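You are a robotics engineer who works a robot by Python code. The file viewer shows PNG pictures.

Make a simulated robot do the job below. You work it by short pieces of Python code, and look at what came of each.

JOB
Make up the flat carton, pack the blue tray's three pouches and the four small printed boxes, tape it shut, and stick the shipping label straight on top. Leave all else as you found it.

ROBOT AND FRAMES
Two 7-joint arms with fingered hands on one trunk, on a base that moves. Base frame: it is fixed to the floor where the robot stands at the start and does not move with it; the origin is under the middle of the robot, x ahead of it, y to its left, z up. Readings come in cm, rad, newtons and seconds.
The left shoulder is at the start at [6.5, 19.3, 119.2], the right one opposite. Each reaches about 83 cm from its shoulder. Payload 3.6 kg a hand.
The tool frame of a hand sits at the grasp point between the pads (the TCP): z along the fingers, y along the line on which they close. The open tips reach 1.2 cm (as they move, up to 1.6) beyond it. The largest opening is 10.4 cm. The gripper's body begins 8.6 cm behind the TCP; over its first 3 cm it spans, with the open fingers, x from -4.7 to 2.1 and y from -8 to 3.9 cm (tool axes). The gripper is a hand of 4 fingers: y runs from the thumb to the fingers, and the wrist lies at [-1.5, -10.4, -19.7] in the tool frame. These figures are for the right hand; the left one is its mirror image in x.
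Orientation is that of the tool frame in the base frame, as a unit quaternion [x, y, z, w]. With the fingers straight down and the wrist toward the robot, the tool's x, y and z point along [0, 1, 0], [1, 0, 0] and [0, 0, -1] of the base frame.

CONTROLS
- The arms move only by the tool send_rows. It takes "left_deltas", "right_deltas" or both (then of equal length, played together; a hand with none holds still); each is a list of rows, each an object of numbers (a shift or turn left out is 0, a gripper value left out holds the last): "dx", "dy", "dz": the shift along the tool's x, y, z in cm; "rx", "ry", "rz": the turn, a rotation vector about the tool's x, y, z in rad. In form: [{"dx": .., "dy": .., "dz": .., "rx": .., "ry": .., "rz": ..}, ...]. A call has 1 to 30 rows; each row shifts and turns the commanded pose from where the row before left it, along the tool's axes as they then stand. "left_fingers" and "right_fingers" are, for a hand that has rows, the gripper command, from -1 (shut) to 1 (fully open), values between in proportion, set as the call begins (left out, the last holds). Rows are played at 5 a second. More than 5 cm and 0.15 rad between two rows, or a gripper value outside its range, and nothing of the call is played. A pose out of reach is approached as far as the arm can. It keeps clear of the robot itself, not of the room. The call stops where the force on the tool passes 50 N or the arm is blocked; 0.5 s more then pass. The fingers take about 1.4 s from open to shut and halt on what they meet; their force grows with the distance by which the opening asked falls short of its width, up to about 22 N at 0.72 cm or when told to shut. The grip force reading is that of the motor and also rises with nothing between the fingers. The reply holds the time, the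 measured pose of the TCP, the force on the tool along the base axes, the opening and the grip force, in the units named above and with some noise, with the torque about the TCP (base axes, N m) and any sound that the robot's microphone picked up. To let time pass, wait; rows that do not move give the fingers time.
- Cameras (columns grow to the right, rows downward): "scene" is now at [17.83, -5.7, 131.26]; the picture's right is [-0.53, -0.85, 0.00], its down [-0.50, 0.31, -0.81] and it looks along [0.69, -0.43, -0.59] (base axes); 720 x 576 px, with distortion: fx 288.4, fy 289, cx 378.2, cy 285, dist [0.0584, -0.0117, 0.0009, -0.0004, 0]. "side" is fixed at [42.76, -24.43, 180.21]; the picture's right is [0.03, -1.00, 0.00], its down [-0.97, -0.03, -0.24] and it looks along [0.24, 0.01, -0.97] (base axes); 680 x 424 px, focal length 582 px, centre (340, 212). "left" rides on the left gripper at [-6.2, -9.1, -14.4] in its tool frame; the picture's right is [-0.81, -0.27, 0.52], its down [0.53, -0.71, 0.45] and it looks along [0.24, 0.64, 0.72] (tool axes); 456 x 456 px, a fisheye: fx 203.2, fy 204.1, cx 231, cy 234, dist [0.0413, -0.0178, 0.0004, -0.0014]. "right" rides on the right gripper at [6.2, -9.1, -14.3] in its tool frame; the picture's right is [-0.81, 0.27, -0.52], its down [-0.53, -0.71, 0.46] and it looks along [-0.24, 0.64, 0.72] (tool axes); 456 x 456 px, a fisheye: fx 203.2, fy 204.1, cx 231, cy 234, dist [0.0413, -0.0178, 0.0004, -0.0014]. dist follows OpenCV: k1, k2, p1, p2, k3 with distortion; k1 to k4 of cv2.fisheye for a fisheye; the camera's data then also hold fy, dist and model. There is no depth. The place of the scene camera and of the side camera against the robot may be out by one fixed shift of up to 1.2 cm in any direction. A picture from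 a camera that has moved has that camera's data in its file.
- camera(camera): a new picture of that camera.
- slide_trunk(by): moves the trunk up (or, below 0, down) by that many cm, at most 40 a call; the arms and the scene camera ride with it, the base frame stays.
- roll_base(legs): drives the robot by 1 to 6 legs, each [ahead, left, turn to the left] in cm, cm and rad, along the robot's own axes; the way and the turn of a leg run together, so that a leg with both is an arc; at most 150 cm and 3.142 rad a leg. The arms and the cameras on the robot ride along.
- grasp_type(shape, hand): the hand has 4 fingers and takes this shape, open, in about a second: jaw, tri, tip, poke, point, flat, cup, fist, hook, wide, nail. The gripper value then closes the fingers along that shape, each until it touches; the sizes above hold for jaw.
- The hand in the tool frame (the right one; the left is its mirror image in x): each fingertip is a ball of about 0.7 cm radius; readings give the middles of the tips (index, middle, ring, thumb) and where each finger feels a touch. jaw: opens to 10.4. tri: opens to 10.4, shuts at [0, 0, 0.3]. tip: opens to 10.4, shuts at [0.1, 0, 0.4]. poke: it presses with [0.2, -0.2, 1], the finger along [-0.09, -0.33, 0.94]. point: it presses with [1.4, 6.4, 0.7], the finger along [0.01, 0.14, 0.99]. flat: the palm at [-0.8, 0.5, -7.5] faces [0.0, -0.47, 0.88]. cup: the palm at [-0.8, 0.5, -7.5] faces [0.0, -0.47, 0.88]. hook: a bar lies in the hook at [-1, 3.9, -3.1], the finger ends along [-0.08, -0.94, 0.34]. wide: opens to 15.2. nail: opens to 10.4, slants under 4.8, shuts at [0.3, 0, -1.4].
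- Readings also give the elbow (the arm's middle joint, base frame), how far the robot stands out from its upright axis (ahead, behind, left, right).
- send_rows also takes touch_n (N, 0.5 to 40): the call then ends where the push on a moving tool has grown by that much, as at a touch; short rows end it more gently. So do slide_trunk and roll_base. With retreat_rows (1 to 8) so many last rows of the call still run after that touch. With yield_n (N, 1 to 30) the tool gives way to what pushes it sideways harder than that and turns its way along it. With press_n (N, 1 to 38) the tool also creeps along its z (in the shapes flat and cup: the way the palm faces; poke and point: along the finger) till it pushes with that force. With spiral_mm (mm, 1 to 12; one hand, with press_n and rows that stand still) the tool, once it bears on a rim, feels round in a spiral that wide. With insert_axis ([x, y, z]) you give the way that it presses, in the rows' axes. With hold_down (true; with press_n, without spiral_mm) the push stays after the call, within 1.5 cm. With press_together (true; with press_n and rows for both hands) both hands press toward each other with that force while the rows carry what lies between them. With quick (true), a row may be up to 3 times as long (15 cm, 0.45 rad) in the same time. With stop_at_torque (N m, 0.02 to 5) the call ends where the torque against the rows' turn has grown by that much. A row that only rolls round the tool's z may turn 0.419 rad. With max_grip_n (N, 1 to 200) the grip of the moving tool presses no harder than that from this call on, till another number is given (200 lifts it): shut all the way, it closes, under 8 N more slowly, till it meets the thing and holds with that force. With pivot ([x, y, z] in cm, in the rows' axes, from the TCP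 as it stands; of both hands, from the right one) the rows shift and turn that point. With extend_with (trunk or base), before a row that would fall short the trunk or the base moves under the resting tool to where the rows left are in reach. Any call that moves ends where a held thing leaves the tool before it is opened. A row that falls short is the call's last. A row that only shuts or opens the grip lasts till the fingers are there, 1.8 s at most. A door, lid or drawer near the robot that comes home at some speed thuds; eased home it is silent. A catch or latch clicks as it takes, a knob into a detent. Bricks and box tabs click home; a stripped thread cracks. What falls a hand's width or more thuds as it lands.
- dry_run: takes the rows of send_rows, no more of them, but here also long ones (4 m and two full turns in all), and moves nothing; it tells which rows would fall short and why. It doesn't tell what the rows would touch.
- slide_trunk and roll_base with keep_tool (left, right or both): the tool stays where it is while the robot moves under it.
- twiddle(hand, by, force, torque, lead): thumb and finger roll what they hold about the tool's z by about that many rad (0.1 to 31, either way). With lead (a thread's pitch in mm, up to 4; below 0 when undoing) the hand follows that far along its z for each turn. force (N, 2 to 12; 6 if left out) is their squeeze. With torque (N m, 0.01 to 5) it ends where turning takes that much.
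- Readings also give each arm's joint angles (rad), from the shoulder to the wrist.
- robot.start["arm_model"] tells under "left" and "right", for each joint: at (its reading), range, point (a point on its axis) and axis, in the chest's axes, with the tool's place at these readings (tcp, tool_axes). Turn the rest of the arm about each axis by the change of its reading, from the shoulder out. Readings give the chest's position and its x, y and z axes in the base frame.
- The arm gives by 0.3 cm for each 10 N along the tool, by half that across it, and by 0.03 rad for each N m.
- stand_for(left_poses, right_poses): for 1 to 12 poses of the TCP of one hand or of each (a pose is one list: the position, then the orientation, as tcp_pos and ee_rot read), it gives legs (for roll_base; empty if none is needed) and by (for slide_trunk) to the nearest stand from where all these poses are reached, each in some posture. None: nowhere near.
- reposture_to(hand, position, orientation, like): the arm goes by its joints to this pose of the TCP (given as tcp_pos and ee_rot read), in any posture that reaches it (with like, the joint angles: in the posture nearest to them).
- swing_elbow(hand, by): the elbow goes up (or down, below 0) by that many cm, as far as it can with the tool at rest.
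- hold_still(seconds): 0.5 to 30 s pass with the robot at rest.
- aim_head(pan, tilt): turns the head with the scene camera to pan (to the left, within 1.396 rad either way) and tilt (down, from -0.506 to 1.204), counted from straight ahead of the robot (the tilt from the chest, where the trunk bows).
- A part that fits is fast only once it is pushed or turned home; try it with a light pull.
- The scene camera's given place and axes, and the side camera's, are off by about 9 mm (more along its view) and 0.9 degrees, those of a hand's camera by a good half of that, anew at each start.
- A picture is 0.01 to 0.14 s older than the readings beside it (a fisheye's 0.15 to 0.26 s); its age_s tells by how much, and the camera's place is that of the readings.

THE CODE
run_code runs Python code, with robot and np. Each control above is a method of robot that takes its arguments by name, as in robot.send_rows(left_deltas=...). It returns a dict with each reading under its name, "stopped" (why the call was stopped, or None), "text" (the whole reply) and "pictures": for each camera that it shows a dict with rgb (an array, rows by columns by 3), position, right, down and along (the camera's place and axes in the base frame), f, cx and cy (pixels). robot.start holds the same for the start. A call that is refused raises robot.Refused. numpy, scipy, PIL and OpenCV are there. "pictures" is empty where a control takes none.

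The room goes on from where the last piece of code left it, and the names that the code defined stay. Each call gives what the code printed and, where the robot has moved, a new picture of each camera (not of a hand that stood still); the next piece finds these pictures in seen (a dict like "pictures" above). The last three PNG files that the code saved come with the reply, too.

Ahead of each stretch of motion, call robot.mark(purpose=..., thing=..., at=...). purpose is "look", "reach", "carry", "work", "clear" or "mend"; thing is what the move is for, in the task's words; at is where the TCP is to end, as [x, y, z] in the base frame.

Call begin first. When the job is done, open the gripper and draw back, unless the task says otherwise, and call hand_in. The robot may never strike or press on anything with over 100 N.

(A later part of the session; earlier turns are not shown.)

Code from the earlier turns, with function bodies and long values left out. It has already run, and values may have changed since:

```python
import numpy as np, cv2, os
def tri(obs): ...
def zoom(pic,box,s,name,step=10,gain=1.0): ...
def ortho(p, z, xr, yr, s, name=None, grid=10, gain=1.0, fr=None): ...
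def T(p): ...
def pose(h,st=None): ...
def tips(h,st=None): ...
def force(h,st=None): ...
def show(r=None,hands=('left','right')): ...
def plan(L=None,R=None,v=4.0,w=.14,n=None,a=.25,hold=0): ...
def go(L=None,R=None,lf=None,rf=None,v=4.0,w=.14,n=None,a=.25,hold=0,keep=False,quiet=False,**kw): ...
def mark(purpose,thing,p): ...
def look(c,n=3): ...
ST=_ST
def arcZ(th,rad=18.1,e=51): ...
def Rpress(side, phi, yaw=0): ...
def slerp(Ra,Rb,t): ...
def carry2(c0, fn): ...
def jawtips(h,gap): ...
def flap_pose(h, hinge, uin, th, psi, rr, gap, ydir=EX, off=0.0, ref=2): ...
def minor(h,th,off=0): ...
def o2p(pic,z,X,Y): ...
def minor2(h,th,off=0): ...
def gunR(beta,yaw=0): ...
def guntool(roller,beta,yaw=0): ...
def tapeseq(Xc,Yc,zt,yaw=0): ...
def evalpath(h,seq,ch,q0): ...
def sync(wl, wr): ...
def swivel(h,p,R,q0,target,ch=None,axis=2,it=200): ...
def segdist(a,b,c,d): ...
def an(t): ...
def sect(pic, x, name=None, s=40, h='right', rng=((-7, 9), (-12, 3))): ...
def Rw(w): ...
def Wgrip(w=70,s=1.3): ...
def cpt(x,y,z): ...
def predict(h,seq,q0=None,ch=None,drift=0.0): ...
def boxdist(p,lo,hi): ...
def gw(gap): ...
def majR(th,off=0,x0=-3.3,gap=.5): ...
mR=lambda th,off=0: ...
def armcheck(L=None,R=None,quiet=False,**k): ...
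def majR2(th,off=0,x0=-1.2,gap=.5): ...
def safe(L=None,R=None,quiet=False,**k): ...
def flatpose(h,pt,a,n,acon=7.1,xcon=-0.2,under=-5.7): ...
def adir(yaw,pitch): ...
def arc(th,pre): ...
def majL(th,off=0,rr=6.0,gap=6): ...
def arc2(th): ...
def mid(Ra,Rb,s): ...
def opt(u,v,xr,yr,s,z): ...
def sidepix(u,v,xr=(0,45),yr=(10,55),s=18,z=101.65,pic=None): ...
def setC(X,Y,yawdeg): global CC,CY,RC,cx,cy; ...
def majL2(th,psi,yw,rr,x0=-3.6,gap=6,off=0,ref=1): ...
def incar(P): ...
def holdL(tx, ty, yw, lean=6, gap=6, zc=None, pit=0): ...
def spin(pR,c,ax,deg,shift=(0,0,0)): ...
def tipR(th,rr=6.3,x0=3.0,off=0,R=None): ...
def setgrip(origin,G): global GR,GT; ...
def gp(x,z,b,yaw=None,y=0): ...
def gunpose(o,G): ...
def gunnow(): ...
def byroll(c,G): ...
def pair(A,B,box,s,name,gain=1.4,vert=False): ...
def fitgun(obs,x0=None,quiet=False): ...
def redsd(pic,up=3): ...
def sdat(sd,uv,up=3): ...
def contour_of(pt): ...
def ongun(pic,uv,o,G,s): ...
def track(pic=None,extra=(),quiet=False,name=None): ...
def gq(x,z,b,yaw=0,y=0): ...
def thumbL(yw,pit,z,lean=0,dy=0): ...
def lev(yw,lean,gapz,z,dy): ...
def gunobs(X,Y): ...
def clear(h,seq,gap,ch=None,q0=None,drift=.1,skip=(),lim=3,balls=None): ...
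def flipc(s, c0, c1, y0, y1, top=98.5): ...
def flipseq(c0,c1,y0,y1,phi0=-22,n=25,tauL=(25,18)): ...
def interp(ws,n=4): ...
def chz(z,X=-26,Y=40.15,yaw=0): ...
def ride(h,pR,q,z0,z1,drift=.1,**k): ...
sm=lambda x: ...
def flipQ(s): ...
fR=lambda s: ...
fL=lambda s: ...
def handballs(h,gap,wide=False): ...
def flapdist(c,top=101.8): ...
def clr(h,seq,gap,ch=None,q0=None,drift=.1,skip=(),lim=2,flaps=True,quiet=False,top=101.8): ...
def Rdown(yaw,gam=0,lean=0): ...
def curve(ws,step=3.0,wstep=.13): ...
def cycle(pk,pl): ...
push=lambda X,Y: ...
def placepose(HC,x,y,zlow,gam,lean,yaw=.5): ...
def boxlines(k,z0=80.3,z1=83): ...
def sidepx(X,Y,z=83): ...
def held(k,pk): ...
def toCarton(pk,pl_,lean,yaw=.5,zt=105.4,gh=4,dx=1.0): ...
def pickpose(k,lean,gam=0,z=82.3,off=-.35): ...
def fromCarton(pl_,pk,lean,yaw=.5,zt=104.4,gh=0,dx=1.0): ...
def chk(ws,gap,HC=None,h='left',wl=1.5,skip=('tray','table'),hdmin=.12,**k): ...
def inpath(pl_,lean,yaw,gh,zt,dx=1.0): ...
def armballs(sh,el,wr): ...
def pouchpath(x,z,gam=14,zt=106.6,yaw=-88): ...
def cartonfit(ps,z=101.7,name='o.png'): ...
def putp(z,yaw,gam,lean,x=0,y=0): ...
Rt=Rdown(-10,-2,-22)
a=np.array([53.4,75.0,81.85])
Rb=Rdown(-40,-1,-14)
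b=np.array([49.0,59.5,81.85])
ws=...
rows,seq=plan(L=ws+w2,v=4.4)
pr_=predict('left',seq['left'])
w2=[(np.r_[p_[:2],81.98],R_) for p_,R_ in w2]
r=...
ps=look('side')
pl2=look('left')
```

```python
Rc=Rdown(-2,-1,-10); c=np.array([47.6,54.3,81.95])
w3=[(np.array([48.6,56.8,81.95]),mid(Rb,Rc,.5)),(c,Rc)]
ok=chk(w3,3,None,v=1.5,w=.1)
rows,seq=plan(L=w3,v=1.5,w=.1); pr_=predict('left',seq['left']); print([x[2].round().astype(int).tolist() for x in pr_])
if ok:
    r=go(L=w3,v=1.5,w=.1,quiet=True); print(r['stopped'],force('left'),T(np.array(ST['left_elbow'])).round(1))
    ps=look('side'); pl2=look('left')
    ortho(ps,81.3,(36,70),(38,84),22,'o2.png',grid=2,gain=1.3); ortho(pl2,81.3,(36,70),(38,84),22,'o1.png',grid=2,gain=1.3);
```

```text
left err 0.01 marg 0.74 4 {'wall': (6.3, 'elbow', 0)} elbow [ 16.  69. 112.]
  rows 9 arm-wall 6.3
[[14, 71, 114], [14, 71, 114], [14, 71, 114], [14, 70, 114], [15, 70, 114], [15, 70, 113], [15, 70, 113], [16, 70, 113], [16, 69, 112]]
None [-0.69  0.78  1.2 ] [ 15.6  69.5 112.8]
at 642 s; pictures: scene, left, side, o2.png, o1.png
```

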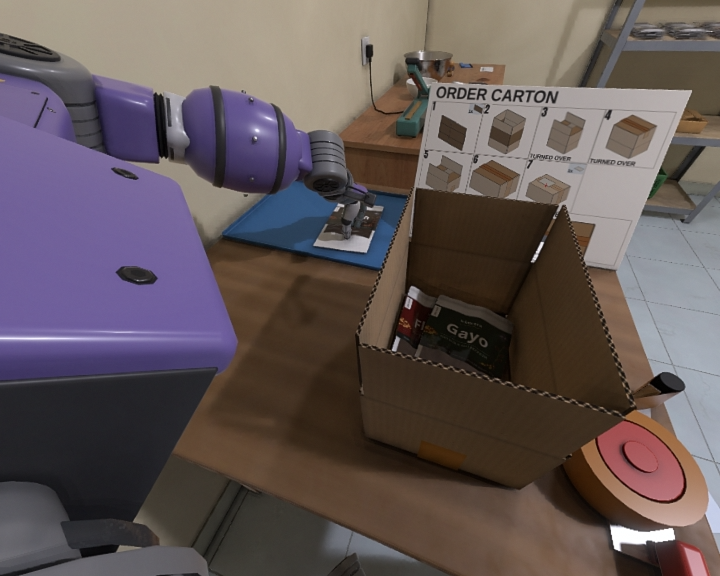

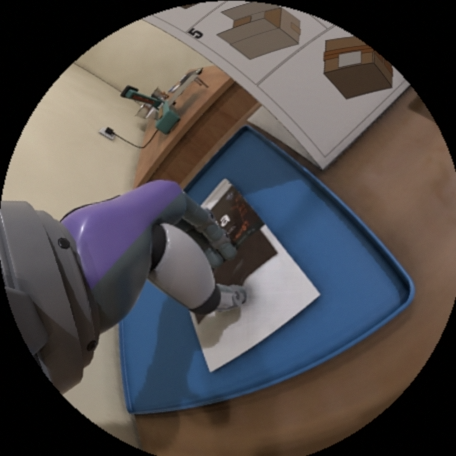

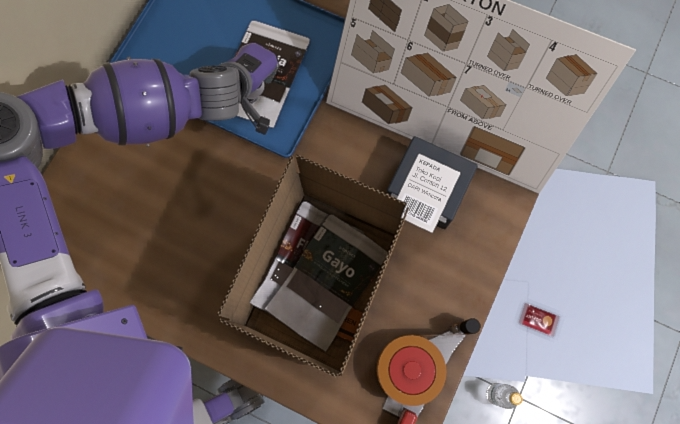

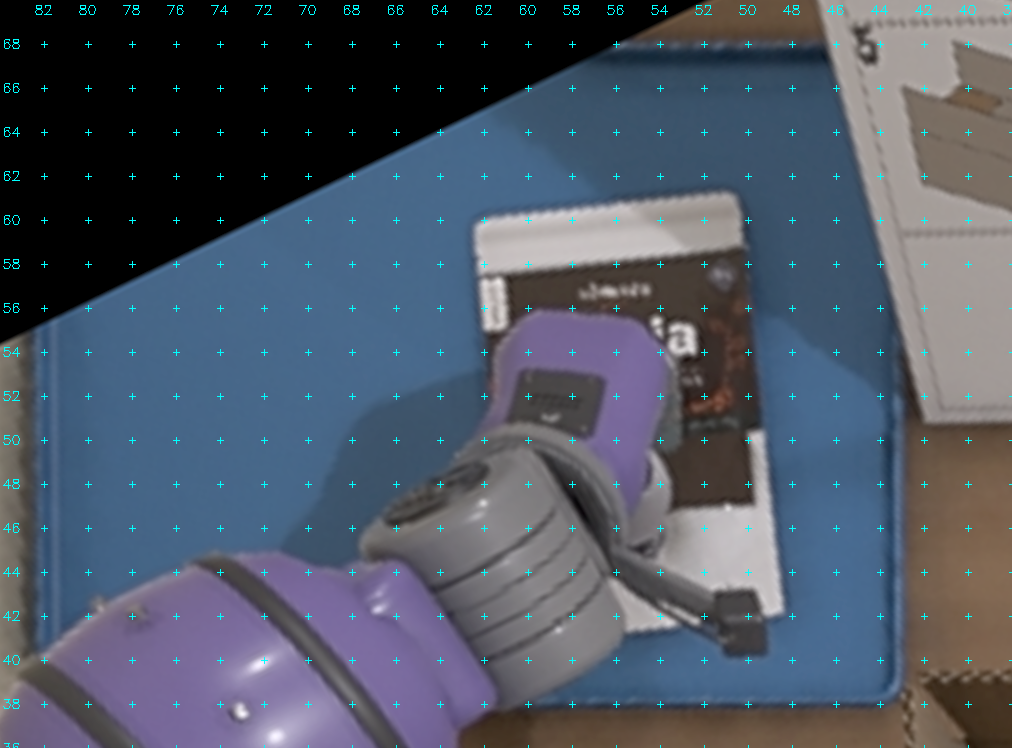

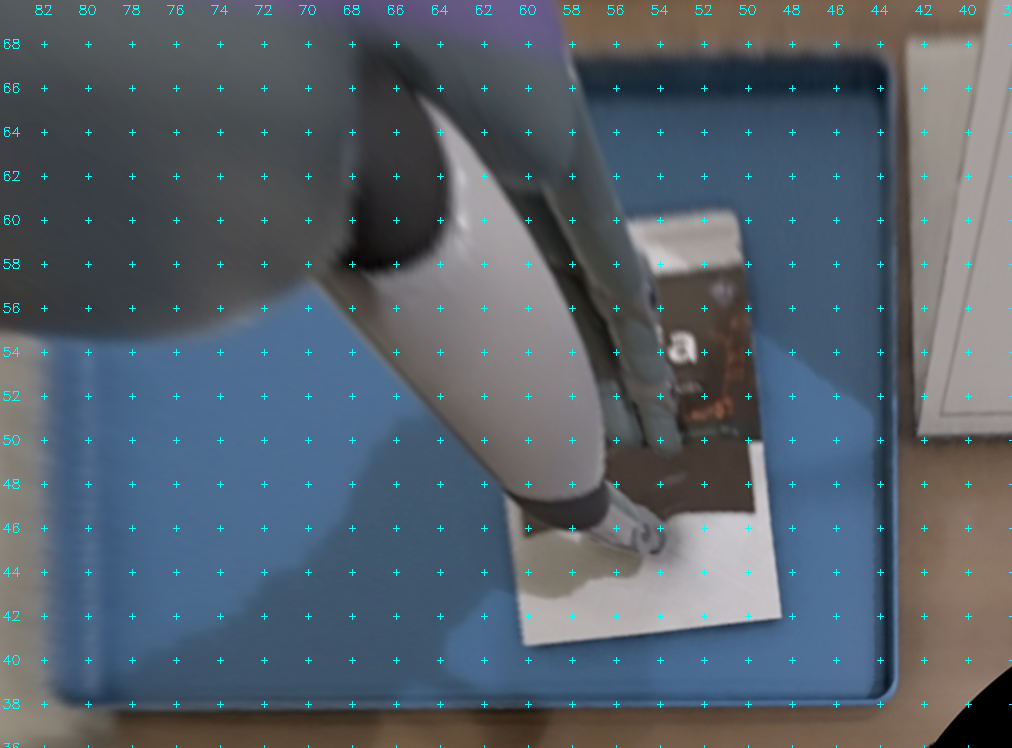

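```python
p,R=pose('left'); Rg=Rdown(-84,0,-3); a=np.array([49.6,55.3,81.1])
ws=[(np.array([48.8,54.9,85.0]),Rdown(-45,0,-6)),(a+[0,0,3.4],Rg)]
if chk([(p+[0,0,2.2],R)]+ws+[(a,Rg)],13.8,None,v=3):
    mark('reach','Toraja pouch',a)
    r=go(L=[(p+[0,0,2.2],R)],n=2,quiet=True)
    r=go(L=ws,lf=gw(13.8),v=3,quiet=True); print(r['stopped'],ST['left_finger_gap'])
    r=go(L=[(a,Rg)],v=1.2,quiet=True); print(r['stopped'],force('left'),tips('left').round(2))
    pl1=look('left',1)
    r=go(L=[(a+[0,0,.45],Rg)],lf=gw(2.8),n=2,hold=8,max_grip_n=22,quiet=True); print(r['stopped'],ST['left_finger_gap'],ST['left_grasp_force'],force('left'),tips('left').round(2))
    pl2=look('left',1); pc2=look('scene',1)
    pair(pl1,pl2,(130,150,380,430),2.6,'l.png',gain=1.2); zoom(pc2,(280,160,420,270),6,'c.png',gain=1.2)
```

```text
left err 0.01 marg 0.51 5 {'wall': (6.5, 'elbow', 4)} elbow [ 21.  64. 107.]
  rows 15 arm-wall 6.5
None 13.92
None [ 0.19  0.31 -0.1 ] [[49.88 47.92 81.77]
 [51.55 48.02 81.82]
 [53.22 48.11 82.32]
 [48.88 63.12 81.98]]
None 2.14 10.7 [ 0.11 -0.72  4.1 ] [[49.1  54.54 81.41]
 [50.78 54.45 81.69]
 [52.44 54.58 81.69]
 [49.46 56.95 81.73]]
at 651 s; pictures: scene, left, side, l.png, c.png
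```

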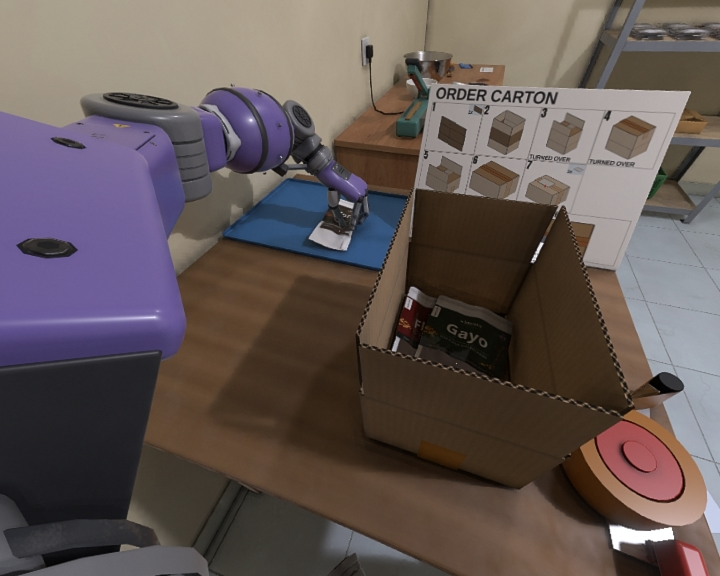

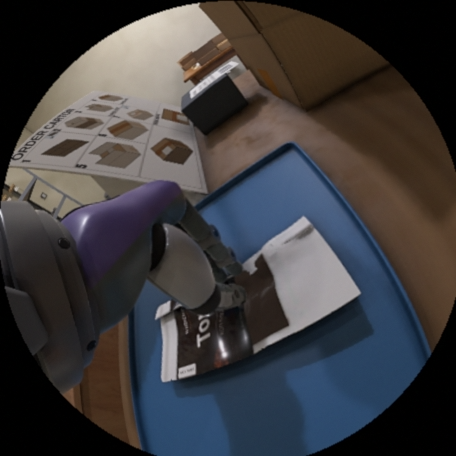

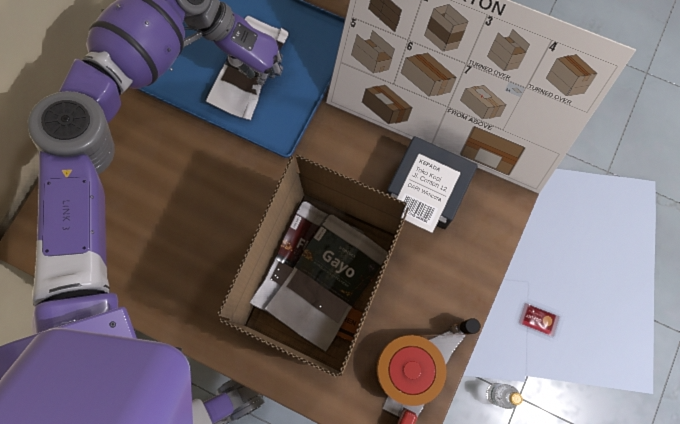

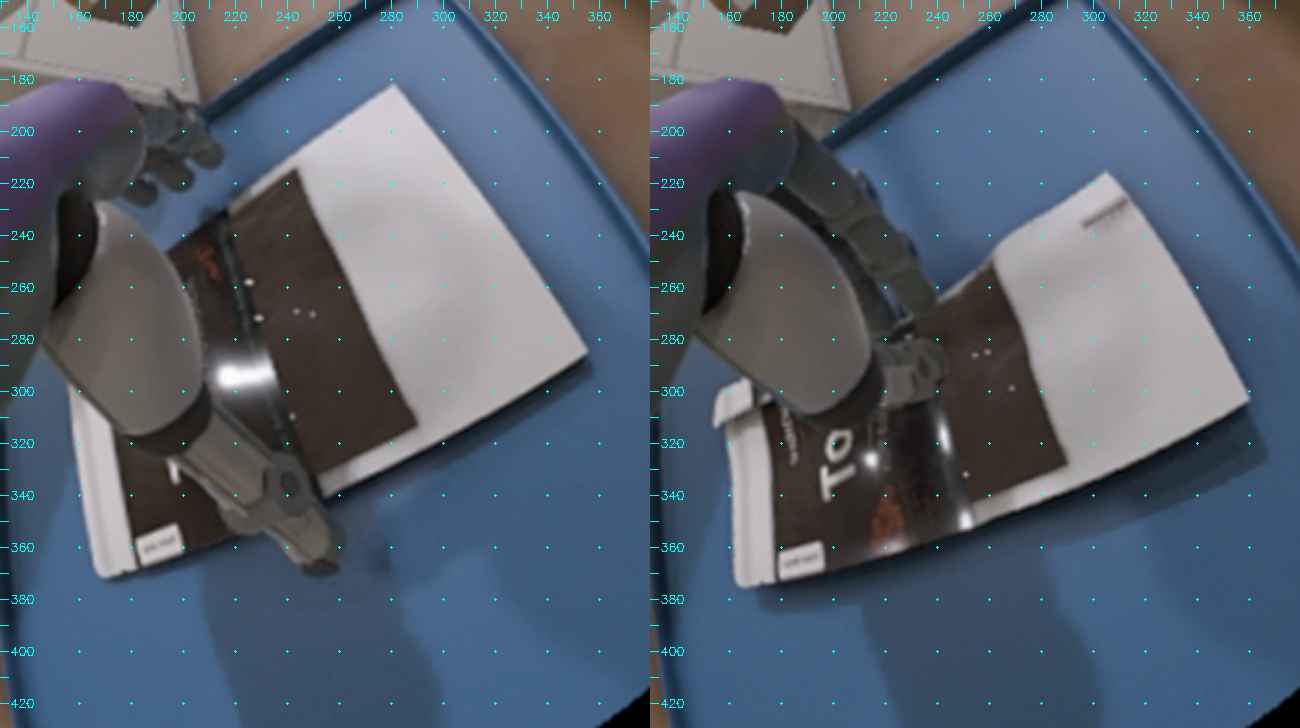

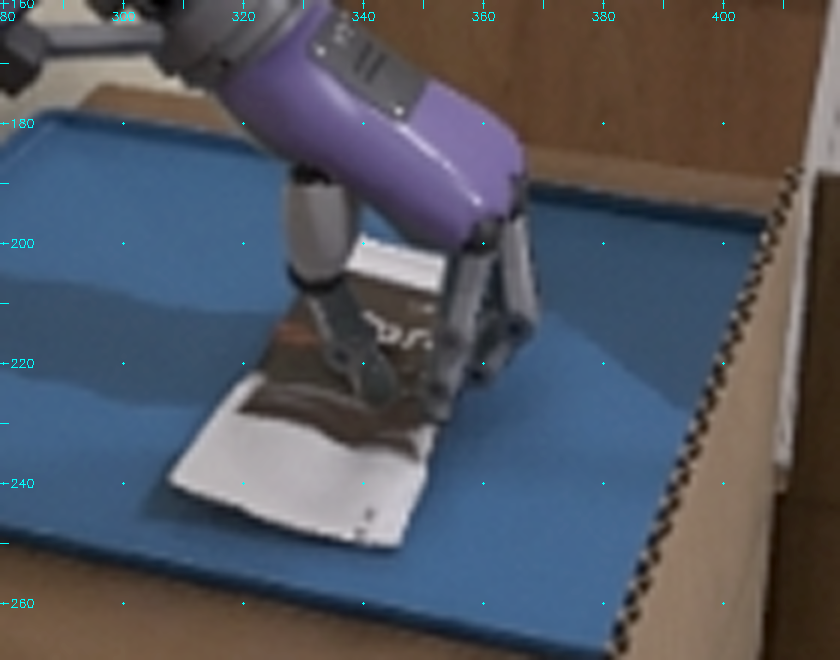

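```python
r=go(L=[(a+[0,0,.45],Rg)],lf=-1,n=5,max_grip_n=14,quiet=True); print(r['stopped'],ST['left_finger_gap'],ST['left_grasp_force'],force('left'))
pl1=look('left',1)
if not r['stopped']:
    mark('carry','Toraja pouch',cpt(0,0,90))
    r=go(L=[(a+[0,0,2.0],Rg),(a+[-.5,-.3,5.5],Rg)],v=.9,quiet=True); print(r['stopped'],ST['left_finger_gap'],ST['left_grasp_force'],force('left'))
pl2=look('left',1); pc2=look('scene',1)
pair(pl1,pl2,(110,150,380,430),2.4,'l.png',gain=1.2); zoom(pc2,(280,150,420,270),6,'c.png',gain=1.2)
```

```text
None 0.0 14.0 [1.81 0.62 8.6 ]
None 0.0 14.1 [-0.02 -0.67 -0.6 ]
at 661 s; pictures: scene, left, side, l.png, c.png
```

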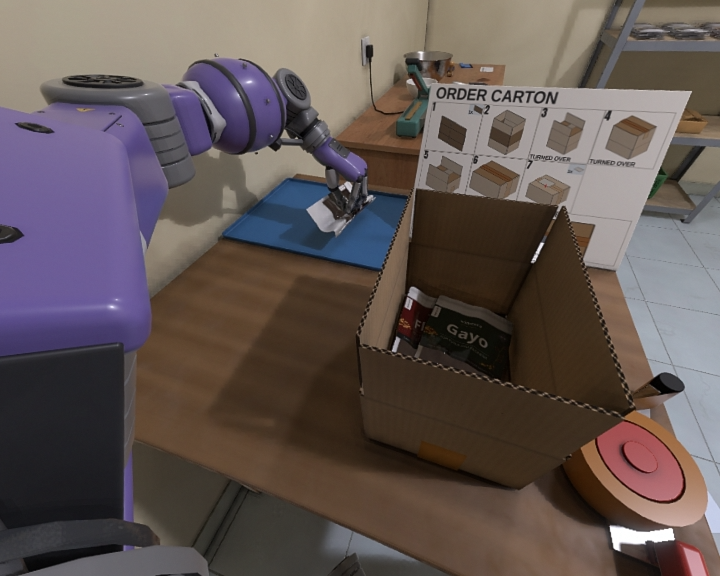

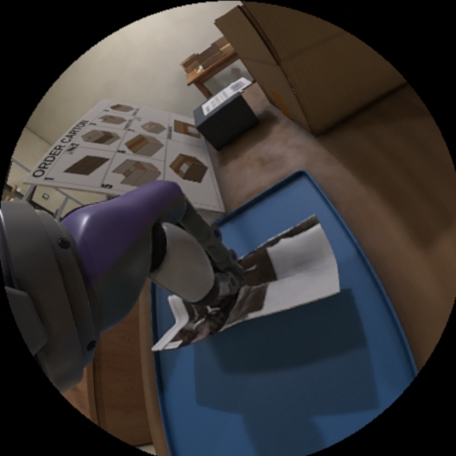

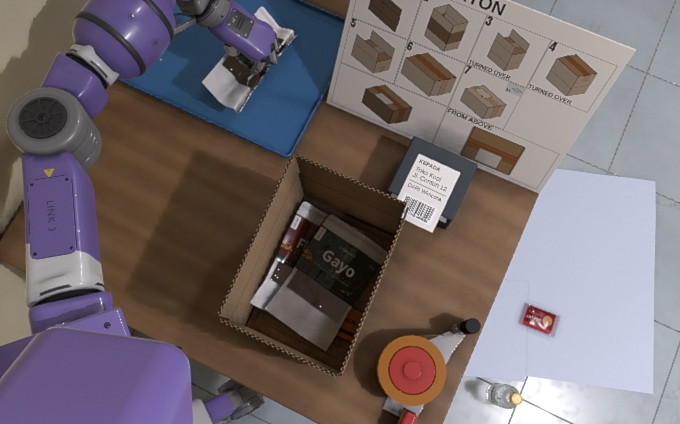

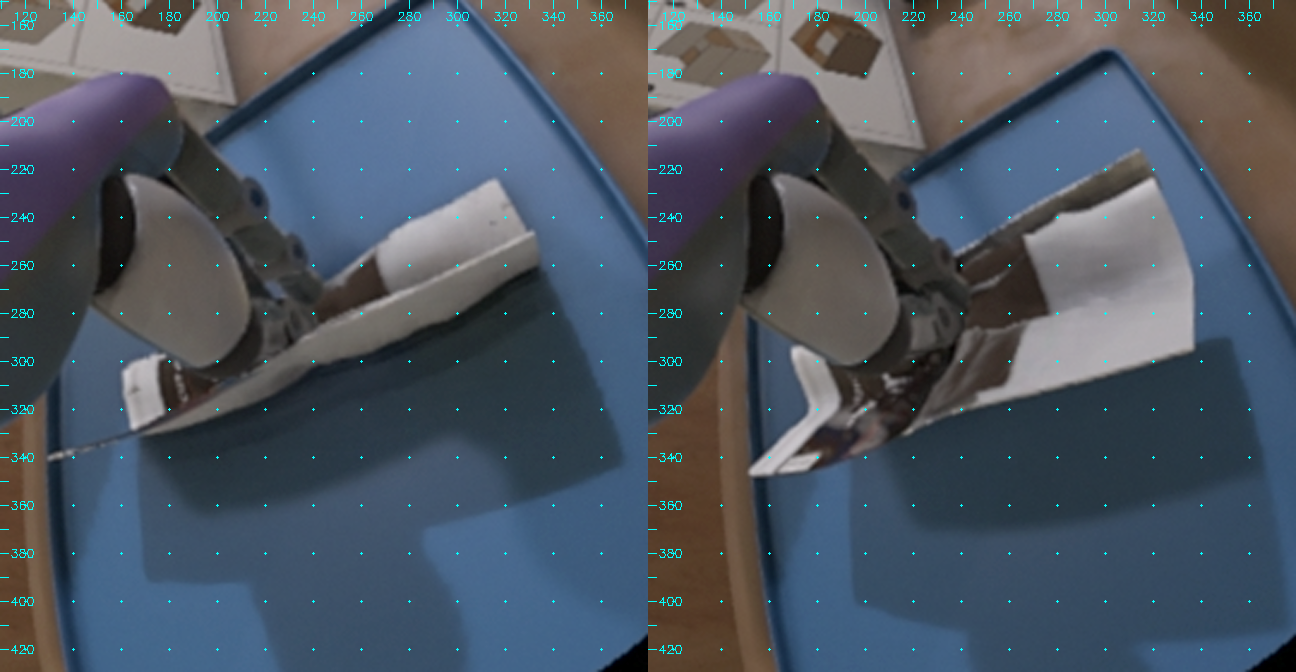

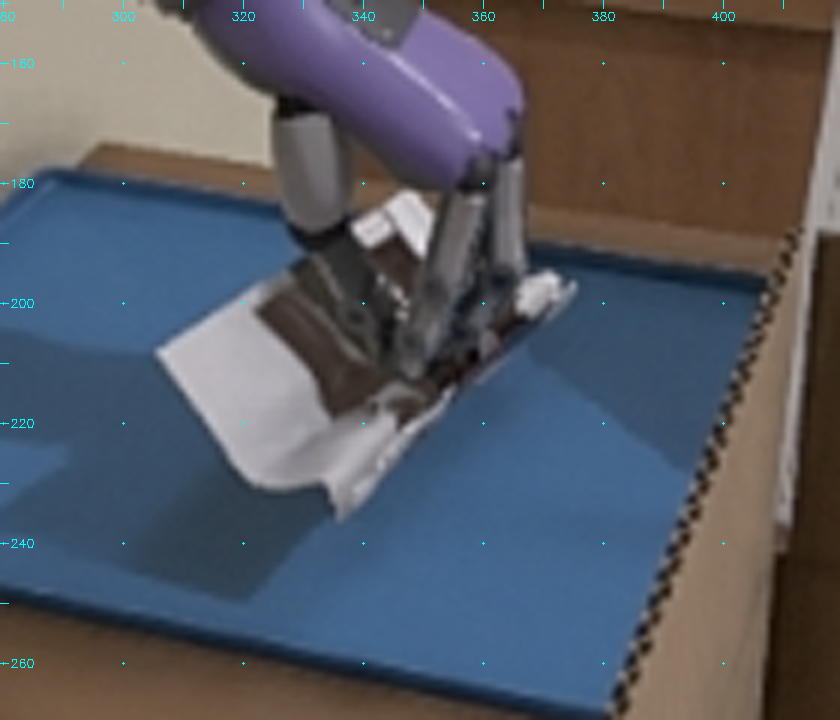

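```python
p,R=pose('left'); HP=[]
for nm,a_,b_ in [('nearL',(337,295),(306,208)),('nearR',(315,212),(336,236)),('farL',(152,346),(348,181)),('farR',(172,295),(375,197))]:
    X,e=tri([(pl2,a_),(pc2,b_)]); HP.append((X-p)@R); print(nm,HP[-1].round(1),e)
HP=np.array(HP); ax=(HP[2]+HP[3]-HP[0]-HP[1])/2; ay=np.degrees(np.arctan2(-ax[1],ax[0])); print('axis yaw',ay,'pitch',np.degrees(np.arctan2(ax[2],ax[0])),HP.mean(0))
yw=-87-np.clip(ay,-3,20)
HP2=np.r_[HP,HP+[0,0,1.5]]
ws=[(np.array([44,51,100]),Rdown(-84,2,0)),(np.array([34,41.5,107.5]),Rdown(yw,3,3)),putp(107.5,yw,4,4,1,.8),putp(101,yw,5,5,.5,.3),putp(96,yw,8,5,.5,.3),putp(90.6,yw,10,5,.5,.3)]
print([w[0].round(1) for w in ws]); print(chk(ws,4,HP2,v=4.4))
```

```text
nearL [-6.8 -6.9 -3.9] [0.25, 0.25]
nearR [-9.3 -0.  -0.3] [0.68, 0.68]
farL [ 9.8 -3.5 -1.1] [0.05, 0.05]
farR [9.4 3.2 2.3] [0.1, 0.1]
axis yaw -10.576167461142283 pitch 8.77906715968447 [ 0.78 -1.82 -0.77]
[array([ 44,  51, 100]), array([ 34. ,  41.5, 107.5]), array([ 21. ,  27.1, 107.5]), array([ 20.5,  26.6, 101. ]), array([20.5, 26.7, 96. ]), array([20.5, 26.7, 90.6])]
left err 0.00 marg 0.19 4 {'wall': (8.8, 'elbow', 8), 'carton:hand': (1.4, 'k1', 22)} elbow [ 22.  63. 109.]
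  held-flap 1.09 14   rows 24 arm-wall 8.8
True
at 665 s; pictures: scene, side
```

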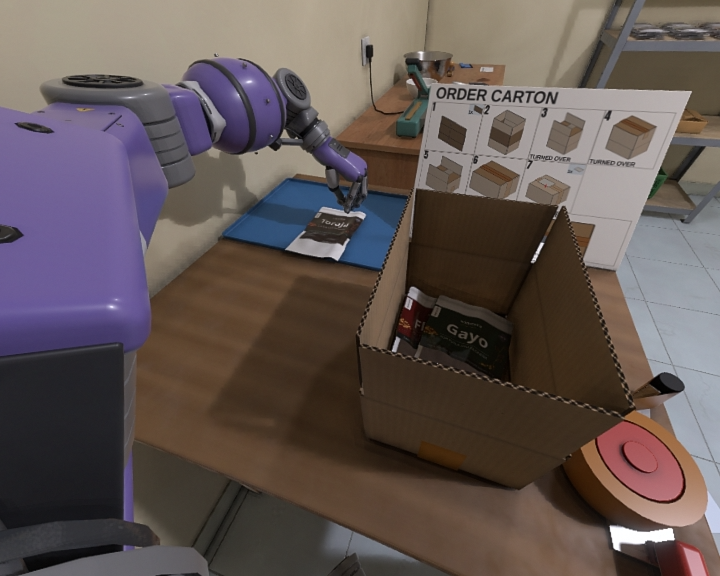

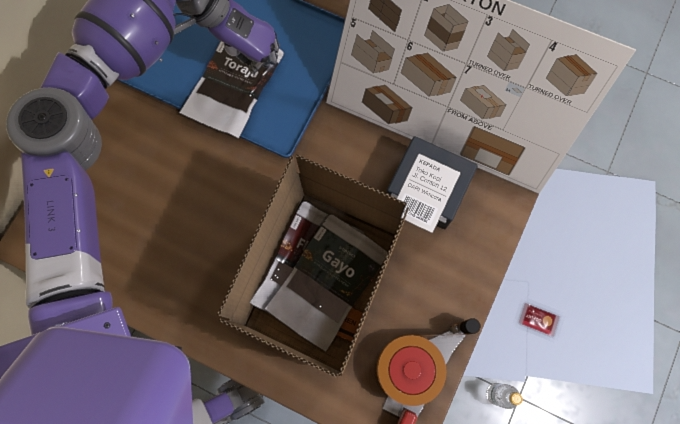

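```python
ps=look('side'); pl2=look('left')
ortho(ps,81.4,(32,66),(38,84),22,'o2.png',grid=2,gain=1.3); ortho(pl2,81.4,(32,66),(38,84),22,'o1.png',grid=2,gain=1.3)
pc2=look('scene',4); zoom(pc2,(270,180,390,280),8,'c.png',gain=1.2)
```

```text
at 665 s; pictures: o2.png, o1.png, c.png
```

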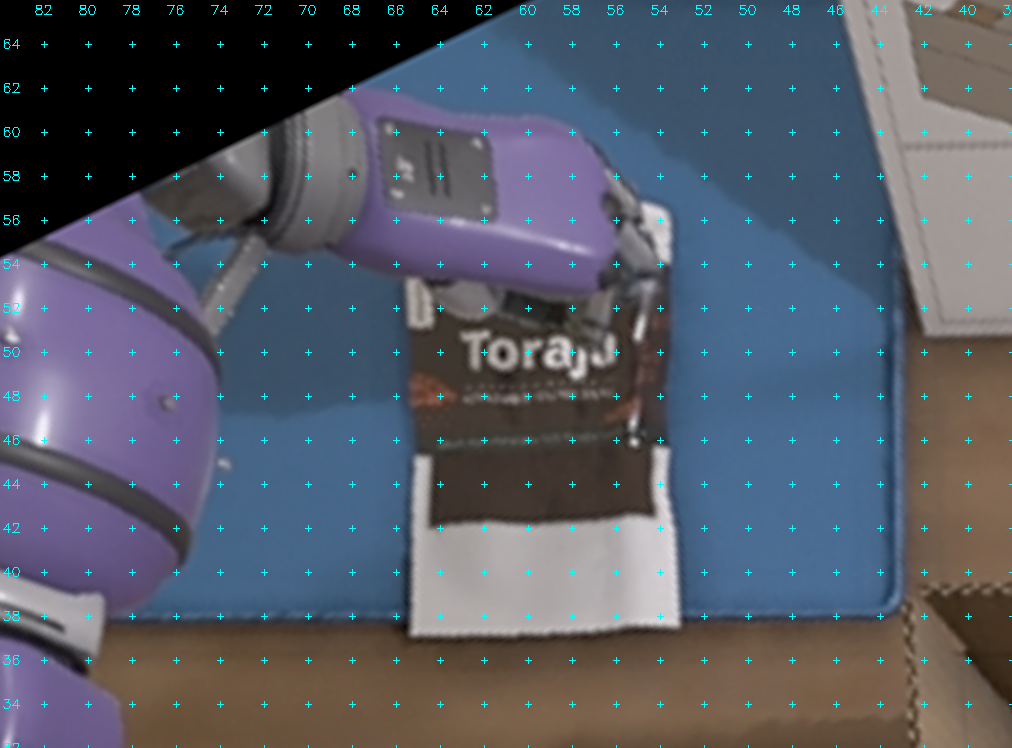

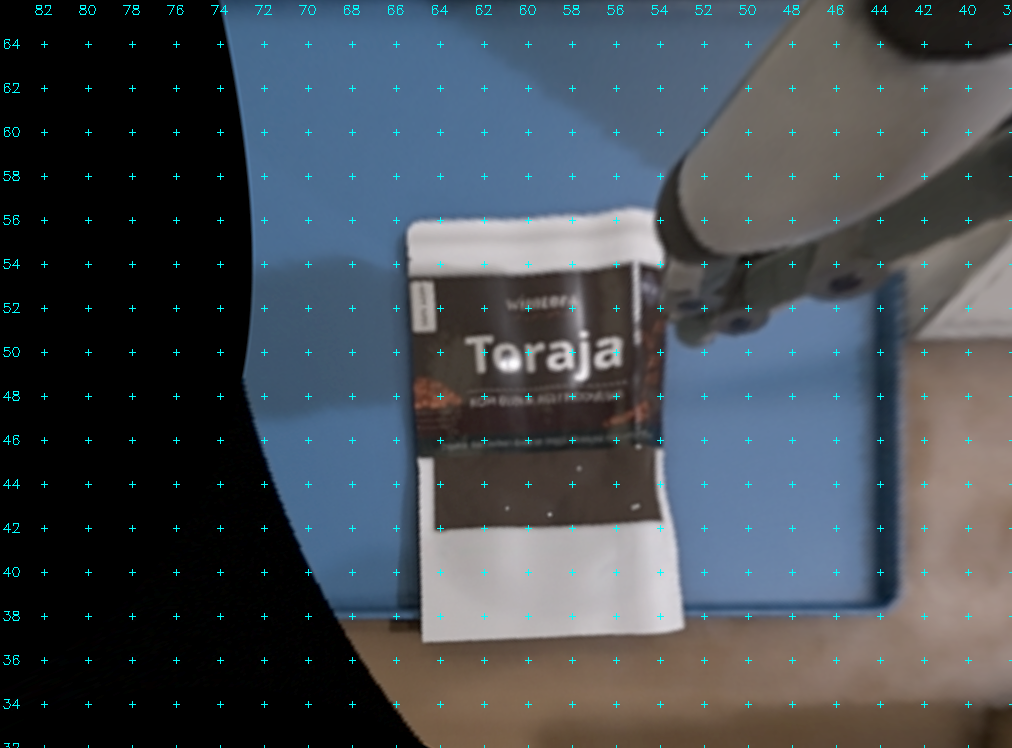

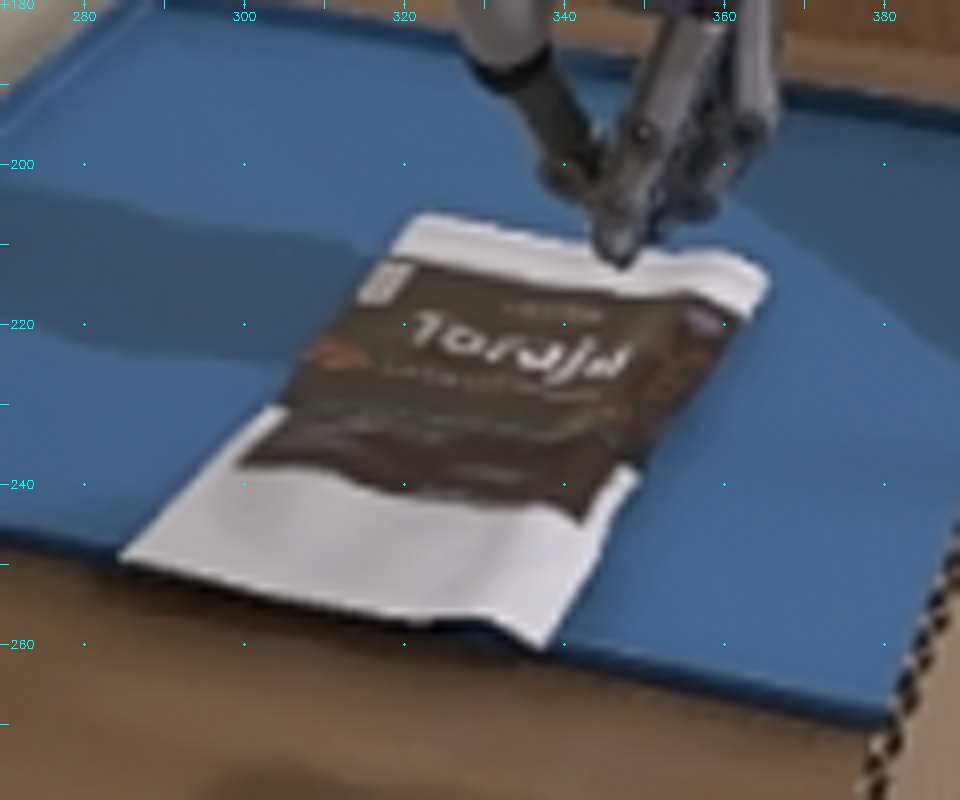

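```python
Rg=Rdown(-88.5,-1,-1); a=np.array([45.7,59.4,80.85])
ws=[(a+[.8,-.8,5],Rg),(a+[0,0,2.6],Rg)]
if chk(ws+[(a,Rg)],13.4,None,v=2):
    mark('mend','Toraja pouch',a)
    r=go(L=ws,lf=gw(13.4),n=6,max_grip_n=22,quiet=True); print(r['stopped'],ST['left_finger_gap'])
    r=go(L=[(a,Rg)],v=1.0,quiet=True); print(r['stopped'],force('left'),tips('left').round(2))
    for g,z in ((12.0,81.05),(10.4,81.4)):
        r=go(L=[(np.r_[a[:2],z],Rg)],lf=gw(g),n=2,quiet=True); print(g,r['stopped'],ST['left_finger_gap'],ST['left_grasp_force'],force('left'),tips('left')[:,2].round(2))
    pl2=look('left',1); pc2=look('scene',1)
    zoom(pl2,(130,150,380,430),3.5,'l.png',gain=1.2); zoom(pc2,(270,180,390,280),8,'c.png',gain=1.2)
```

```text
left err 0.00 marg 0.36 5 {'wall': (7.2, 'fore', 4)} elbow [ 19.  66. 109.]
  rows 7 arm-wall 7.2
None 13.44
None [ 0.24 -0.77  0.6 ] [[45.24 51.93 81.55]
 [46.95 51.94 81.44]
 [48.58 51.84 81.89]
 [45.47 66.78 81.27]]
12.0 None 12.2 0.0 [ 0.66 -0.24 -0.8 ] [81.43 81.3  81.69 81.3 ]
10.4 None 9.18 13.6 [1.03 1.58 3.8 ] [81.22 81.41 81.72 81.12]
at 672 s; pictures: scene, left, side, l.png, c.png
```

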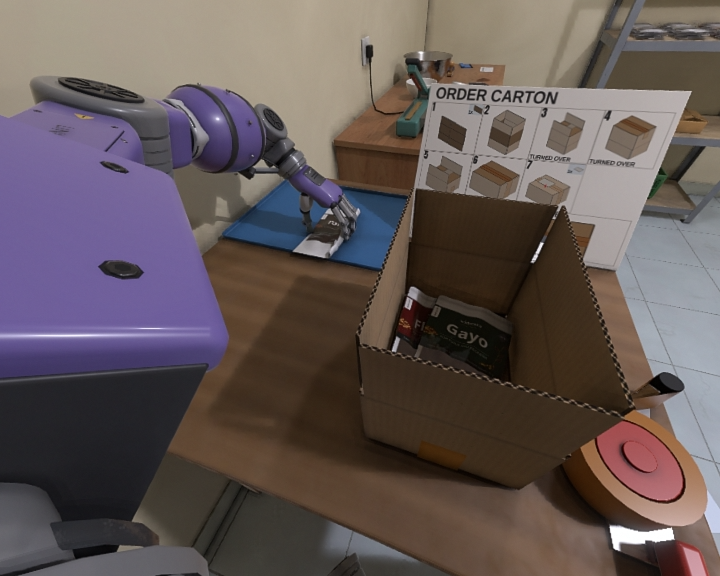

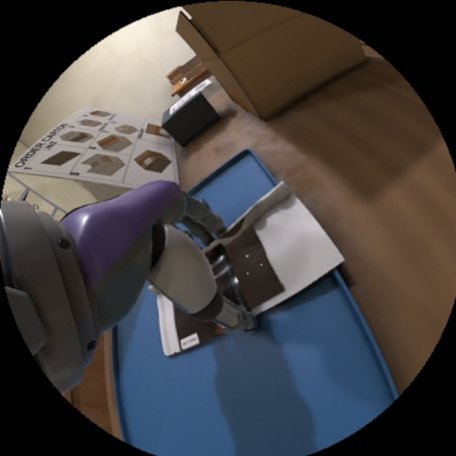

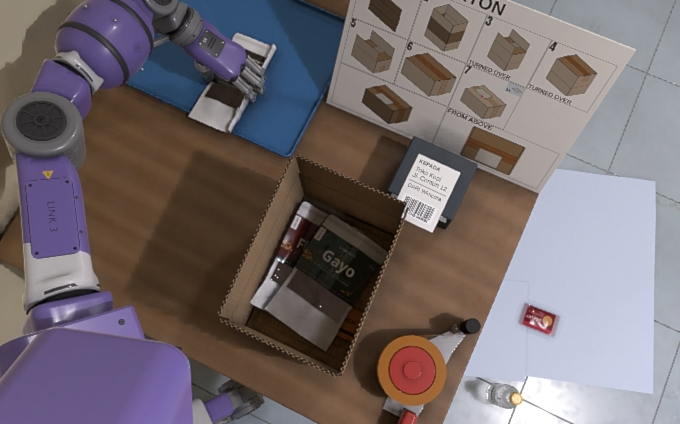

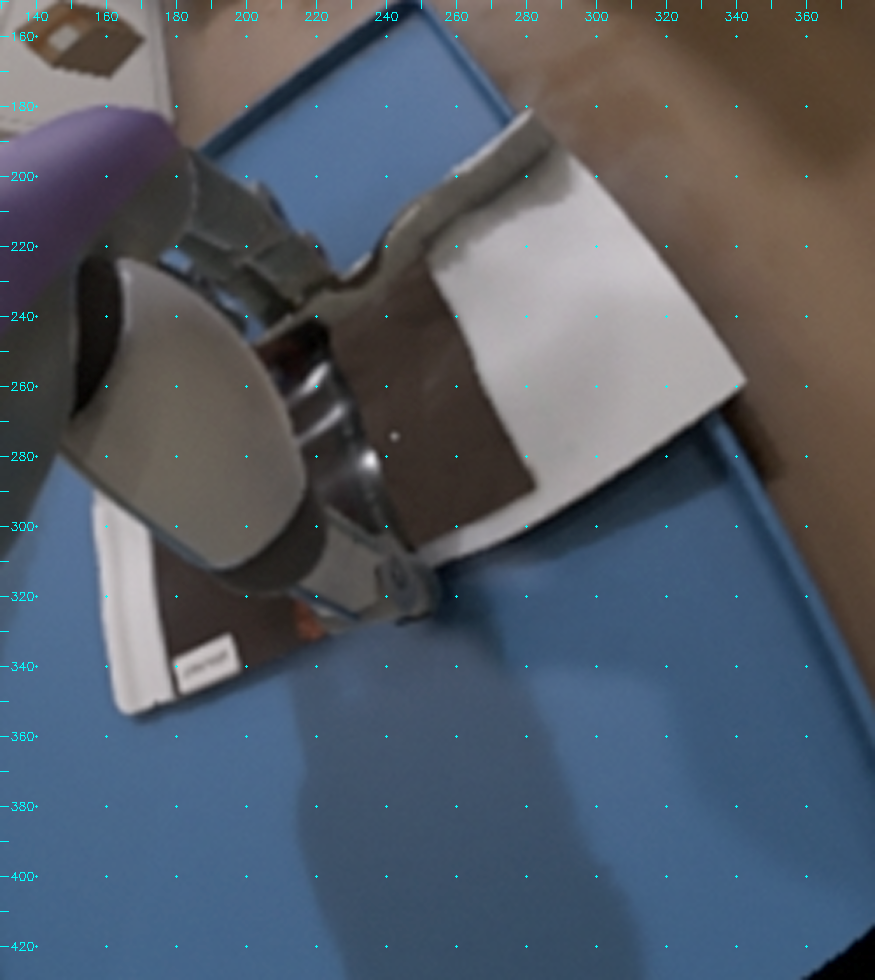

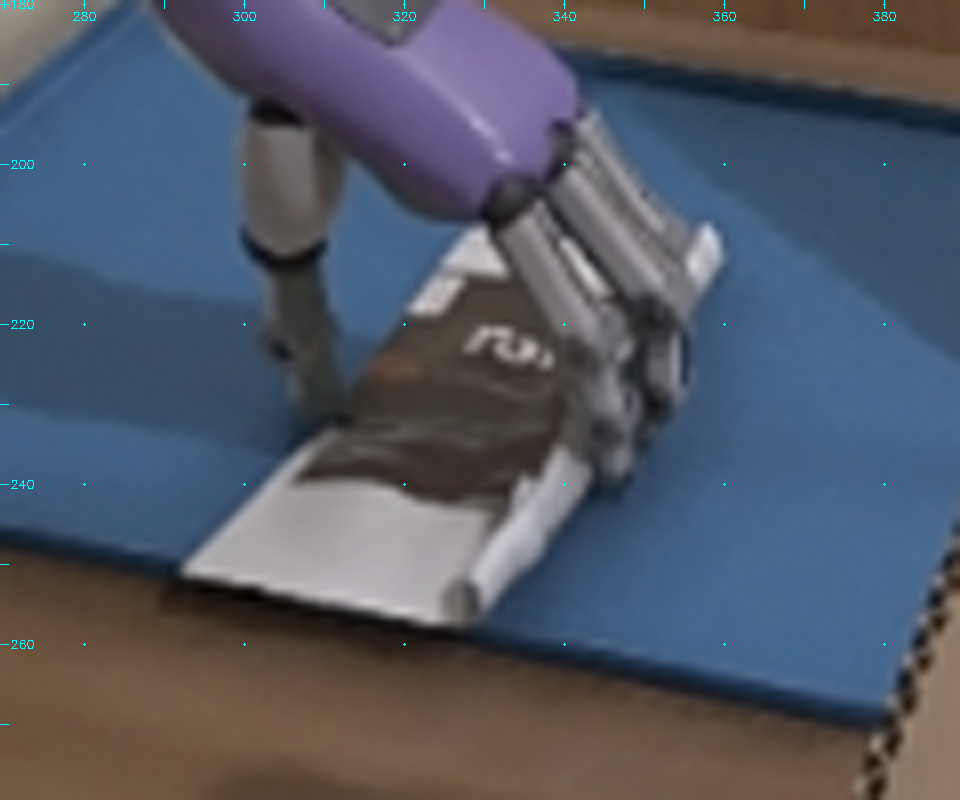

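```python
r=go(L=[(np.r_[a[:2],81.5],Rg)],lf=gw(3.2),n=1,hold=6,max_grip_n=22,quiet=True); print(r['stopped'],ST['left_finger_gap'],ST['left_grasp_force'],force('left'),tips('left').round(2))
pl2=look('left',1); pc2=look('scene',1)
zoom(pl2,(130,150,380,430),3.5,'l.png',gain=1.2); zoom(pc2,(270,180,390,280),8,'c.png',gain=1.2)
```

```text
None 1.63 0.2 [-0.78 -0.47  4.1 ] [[45.08 58.02 81.15]
 [46.79 57.86 81.18]
 [48.54 58.34 81.55]
 [45.52 60.58 81.24]]
at 675 s; pictures: scene, left, side, l.png, c.png
```

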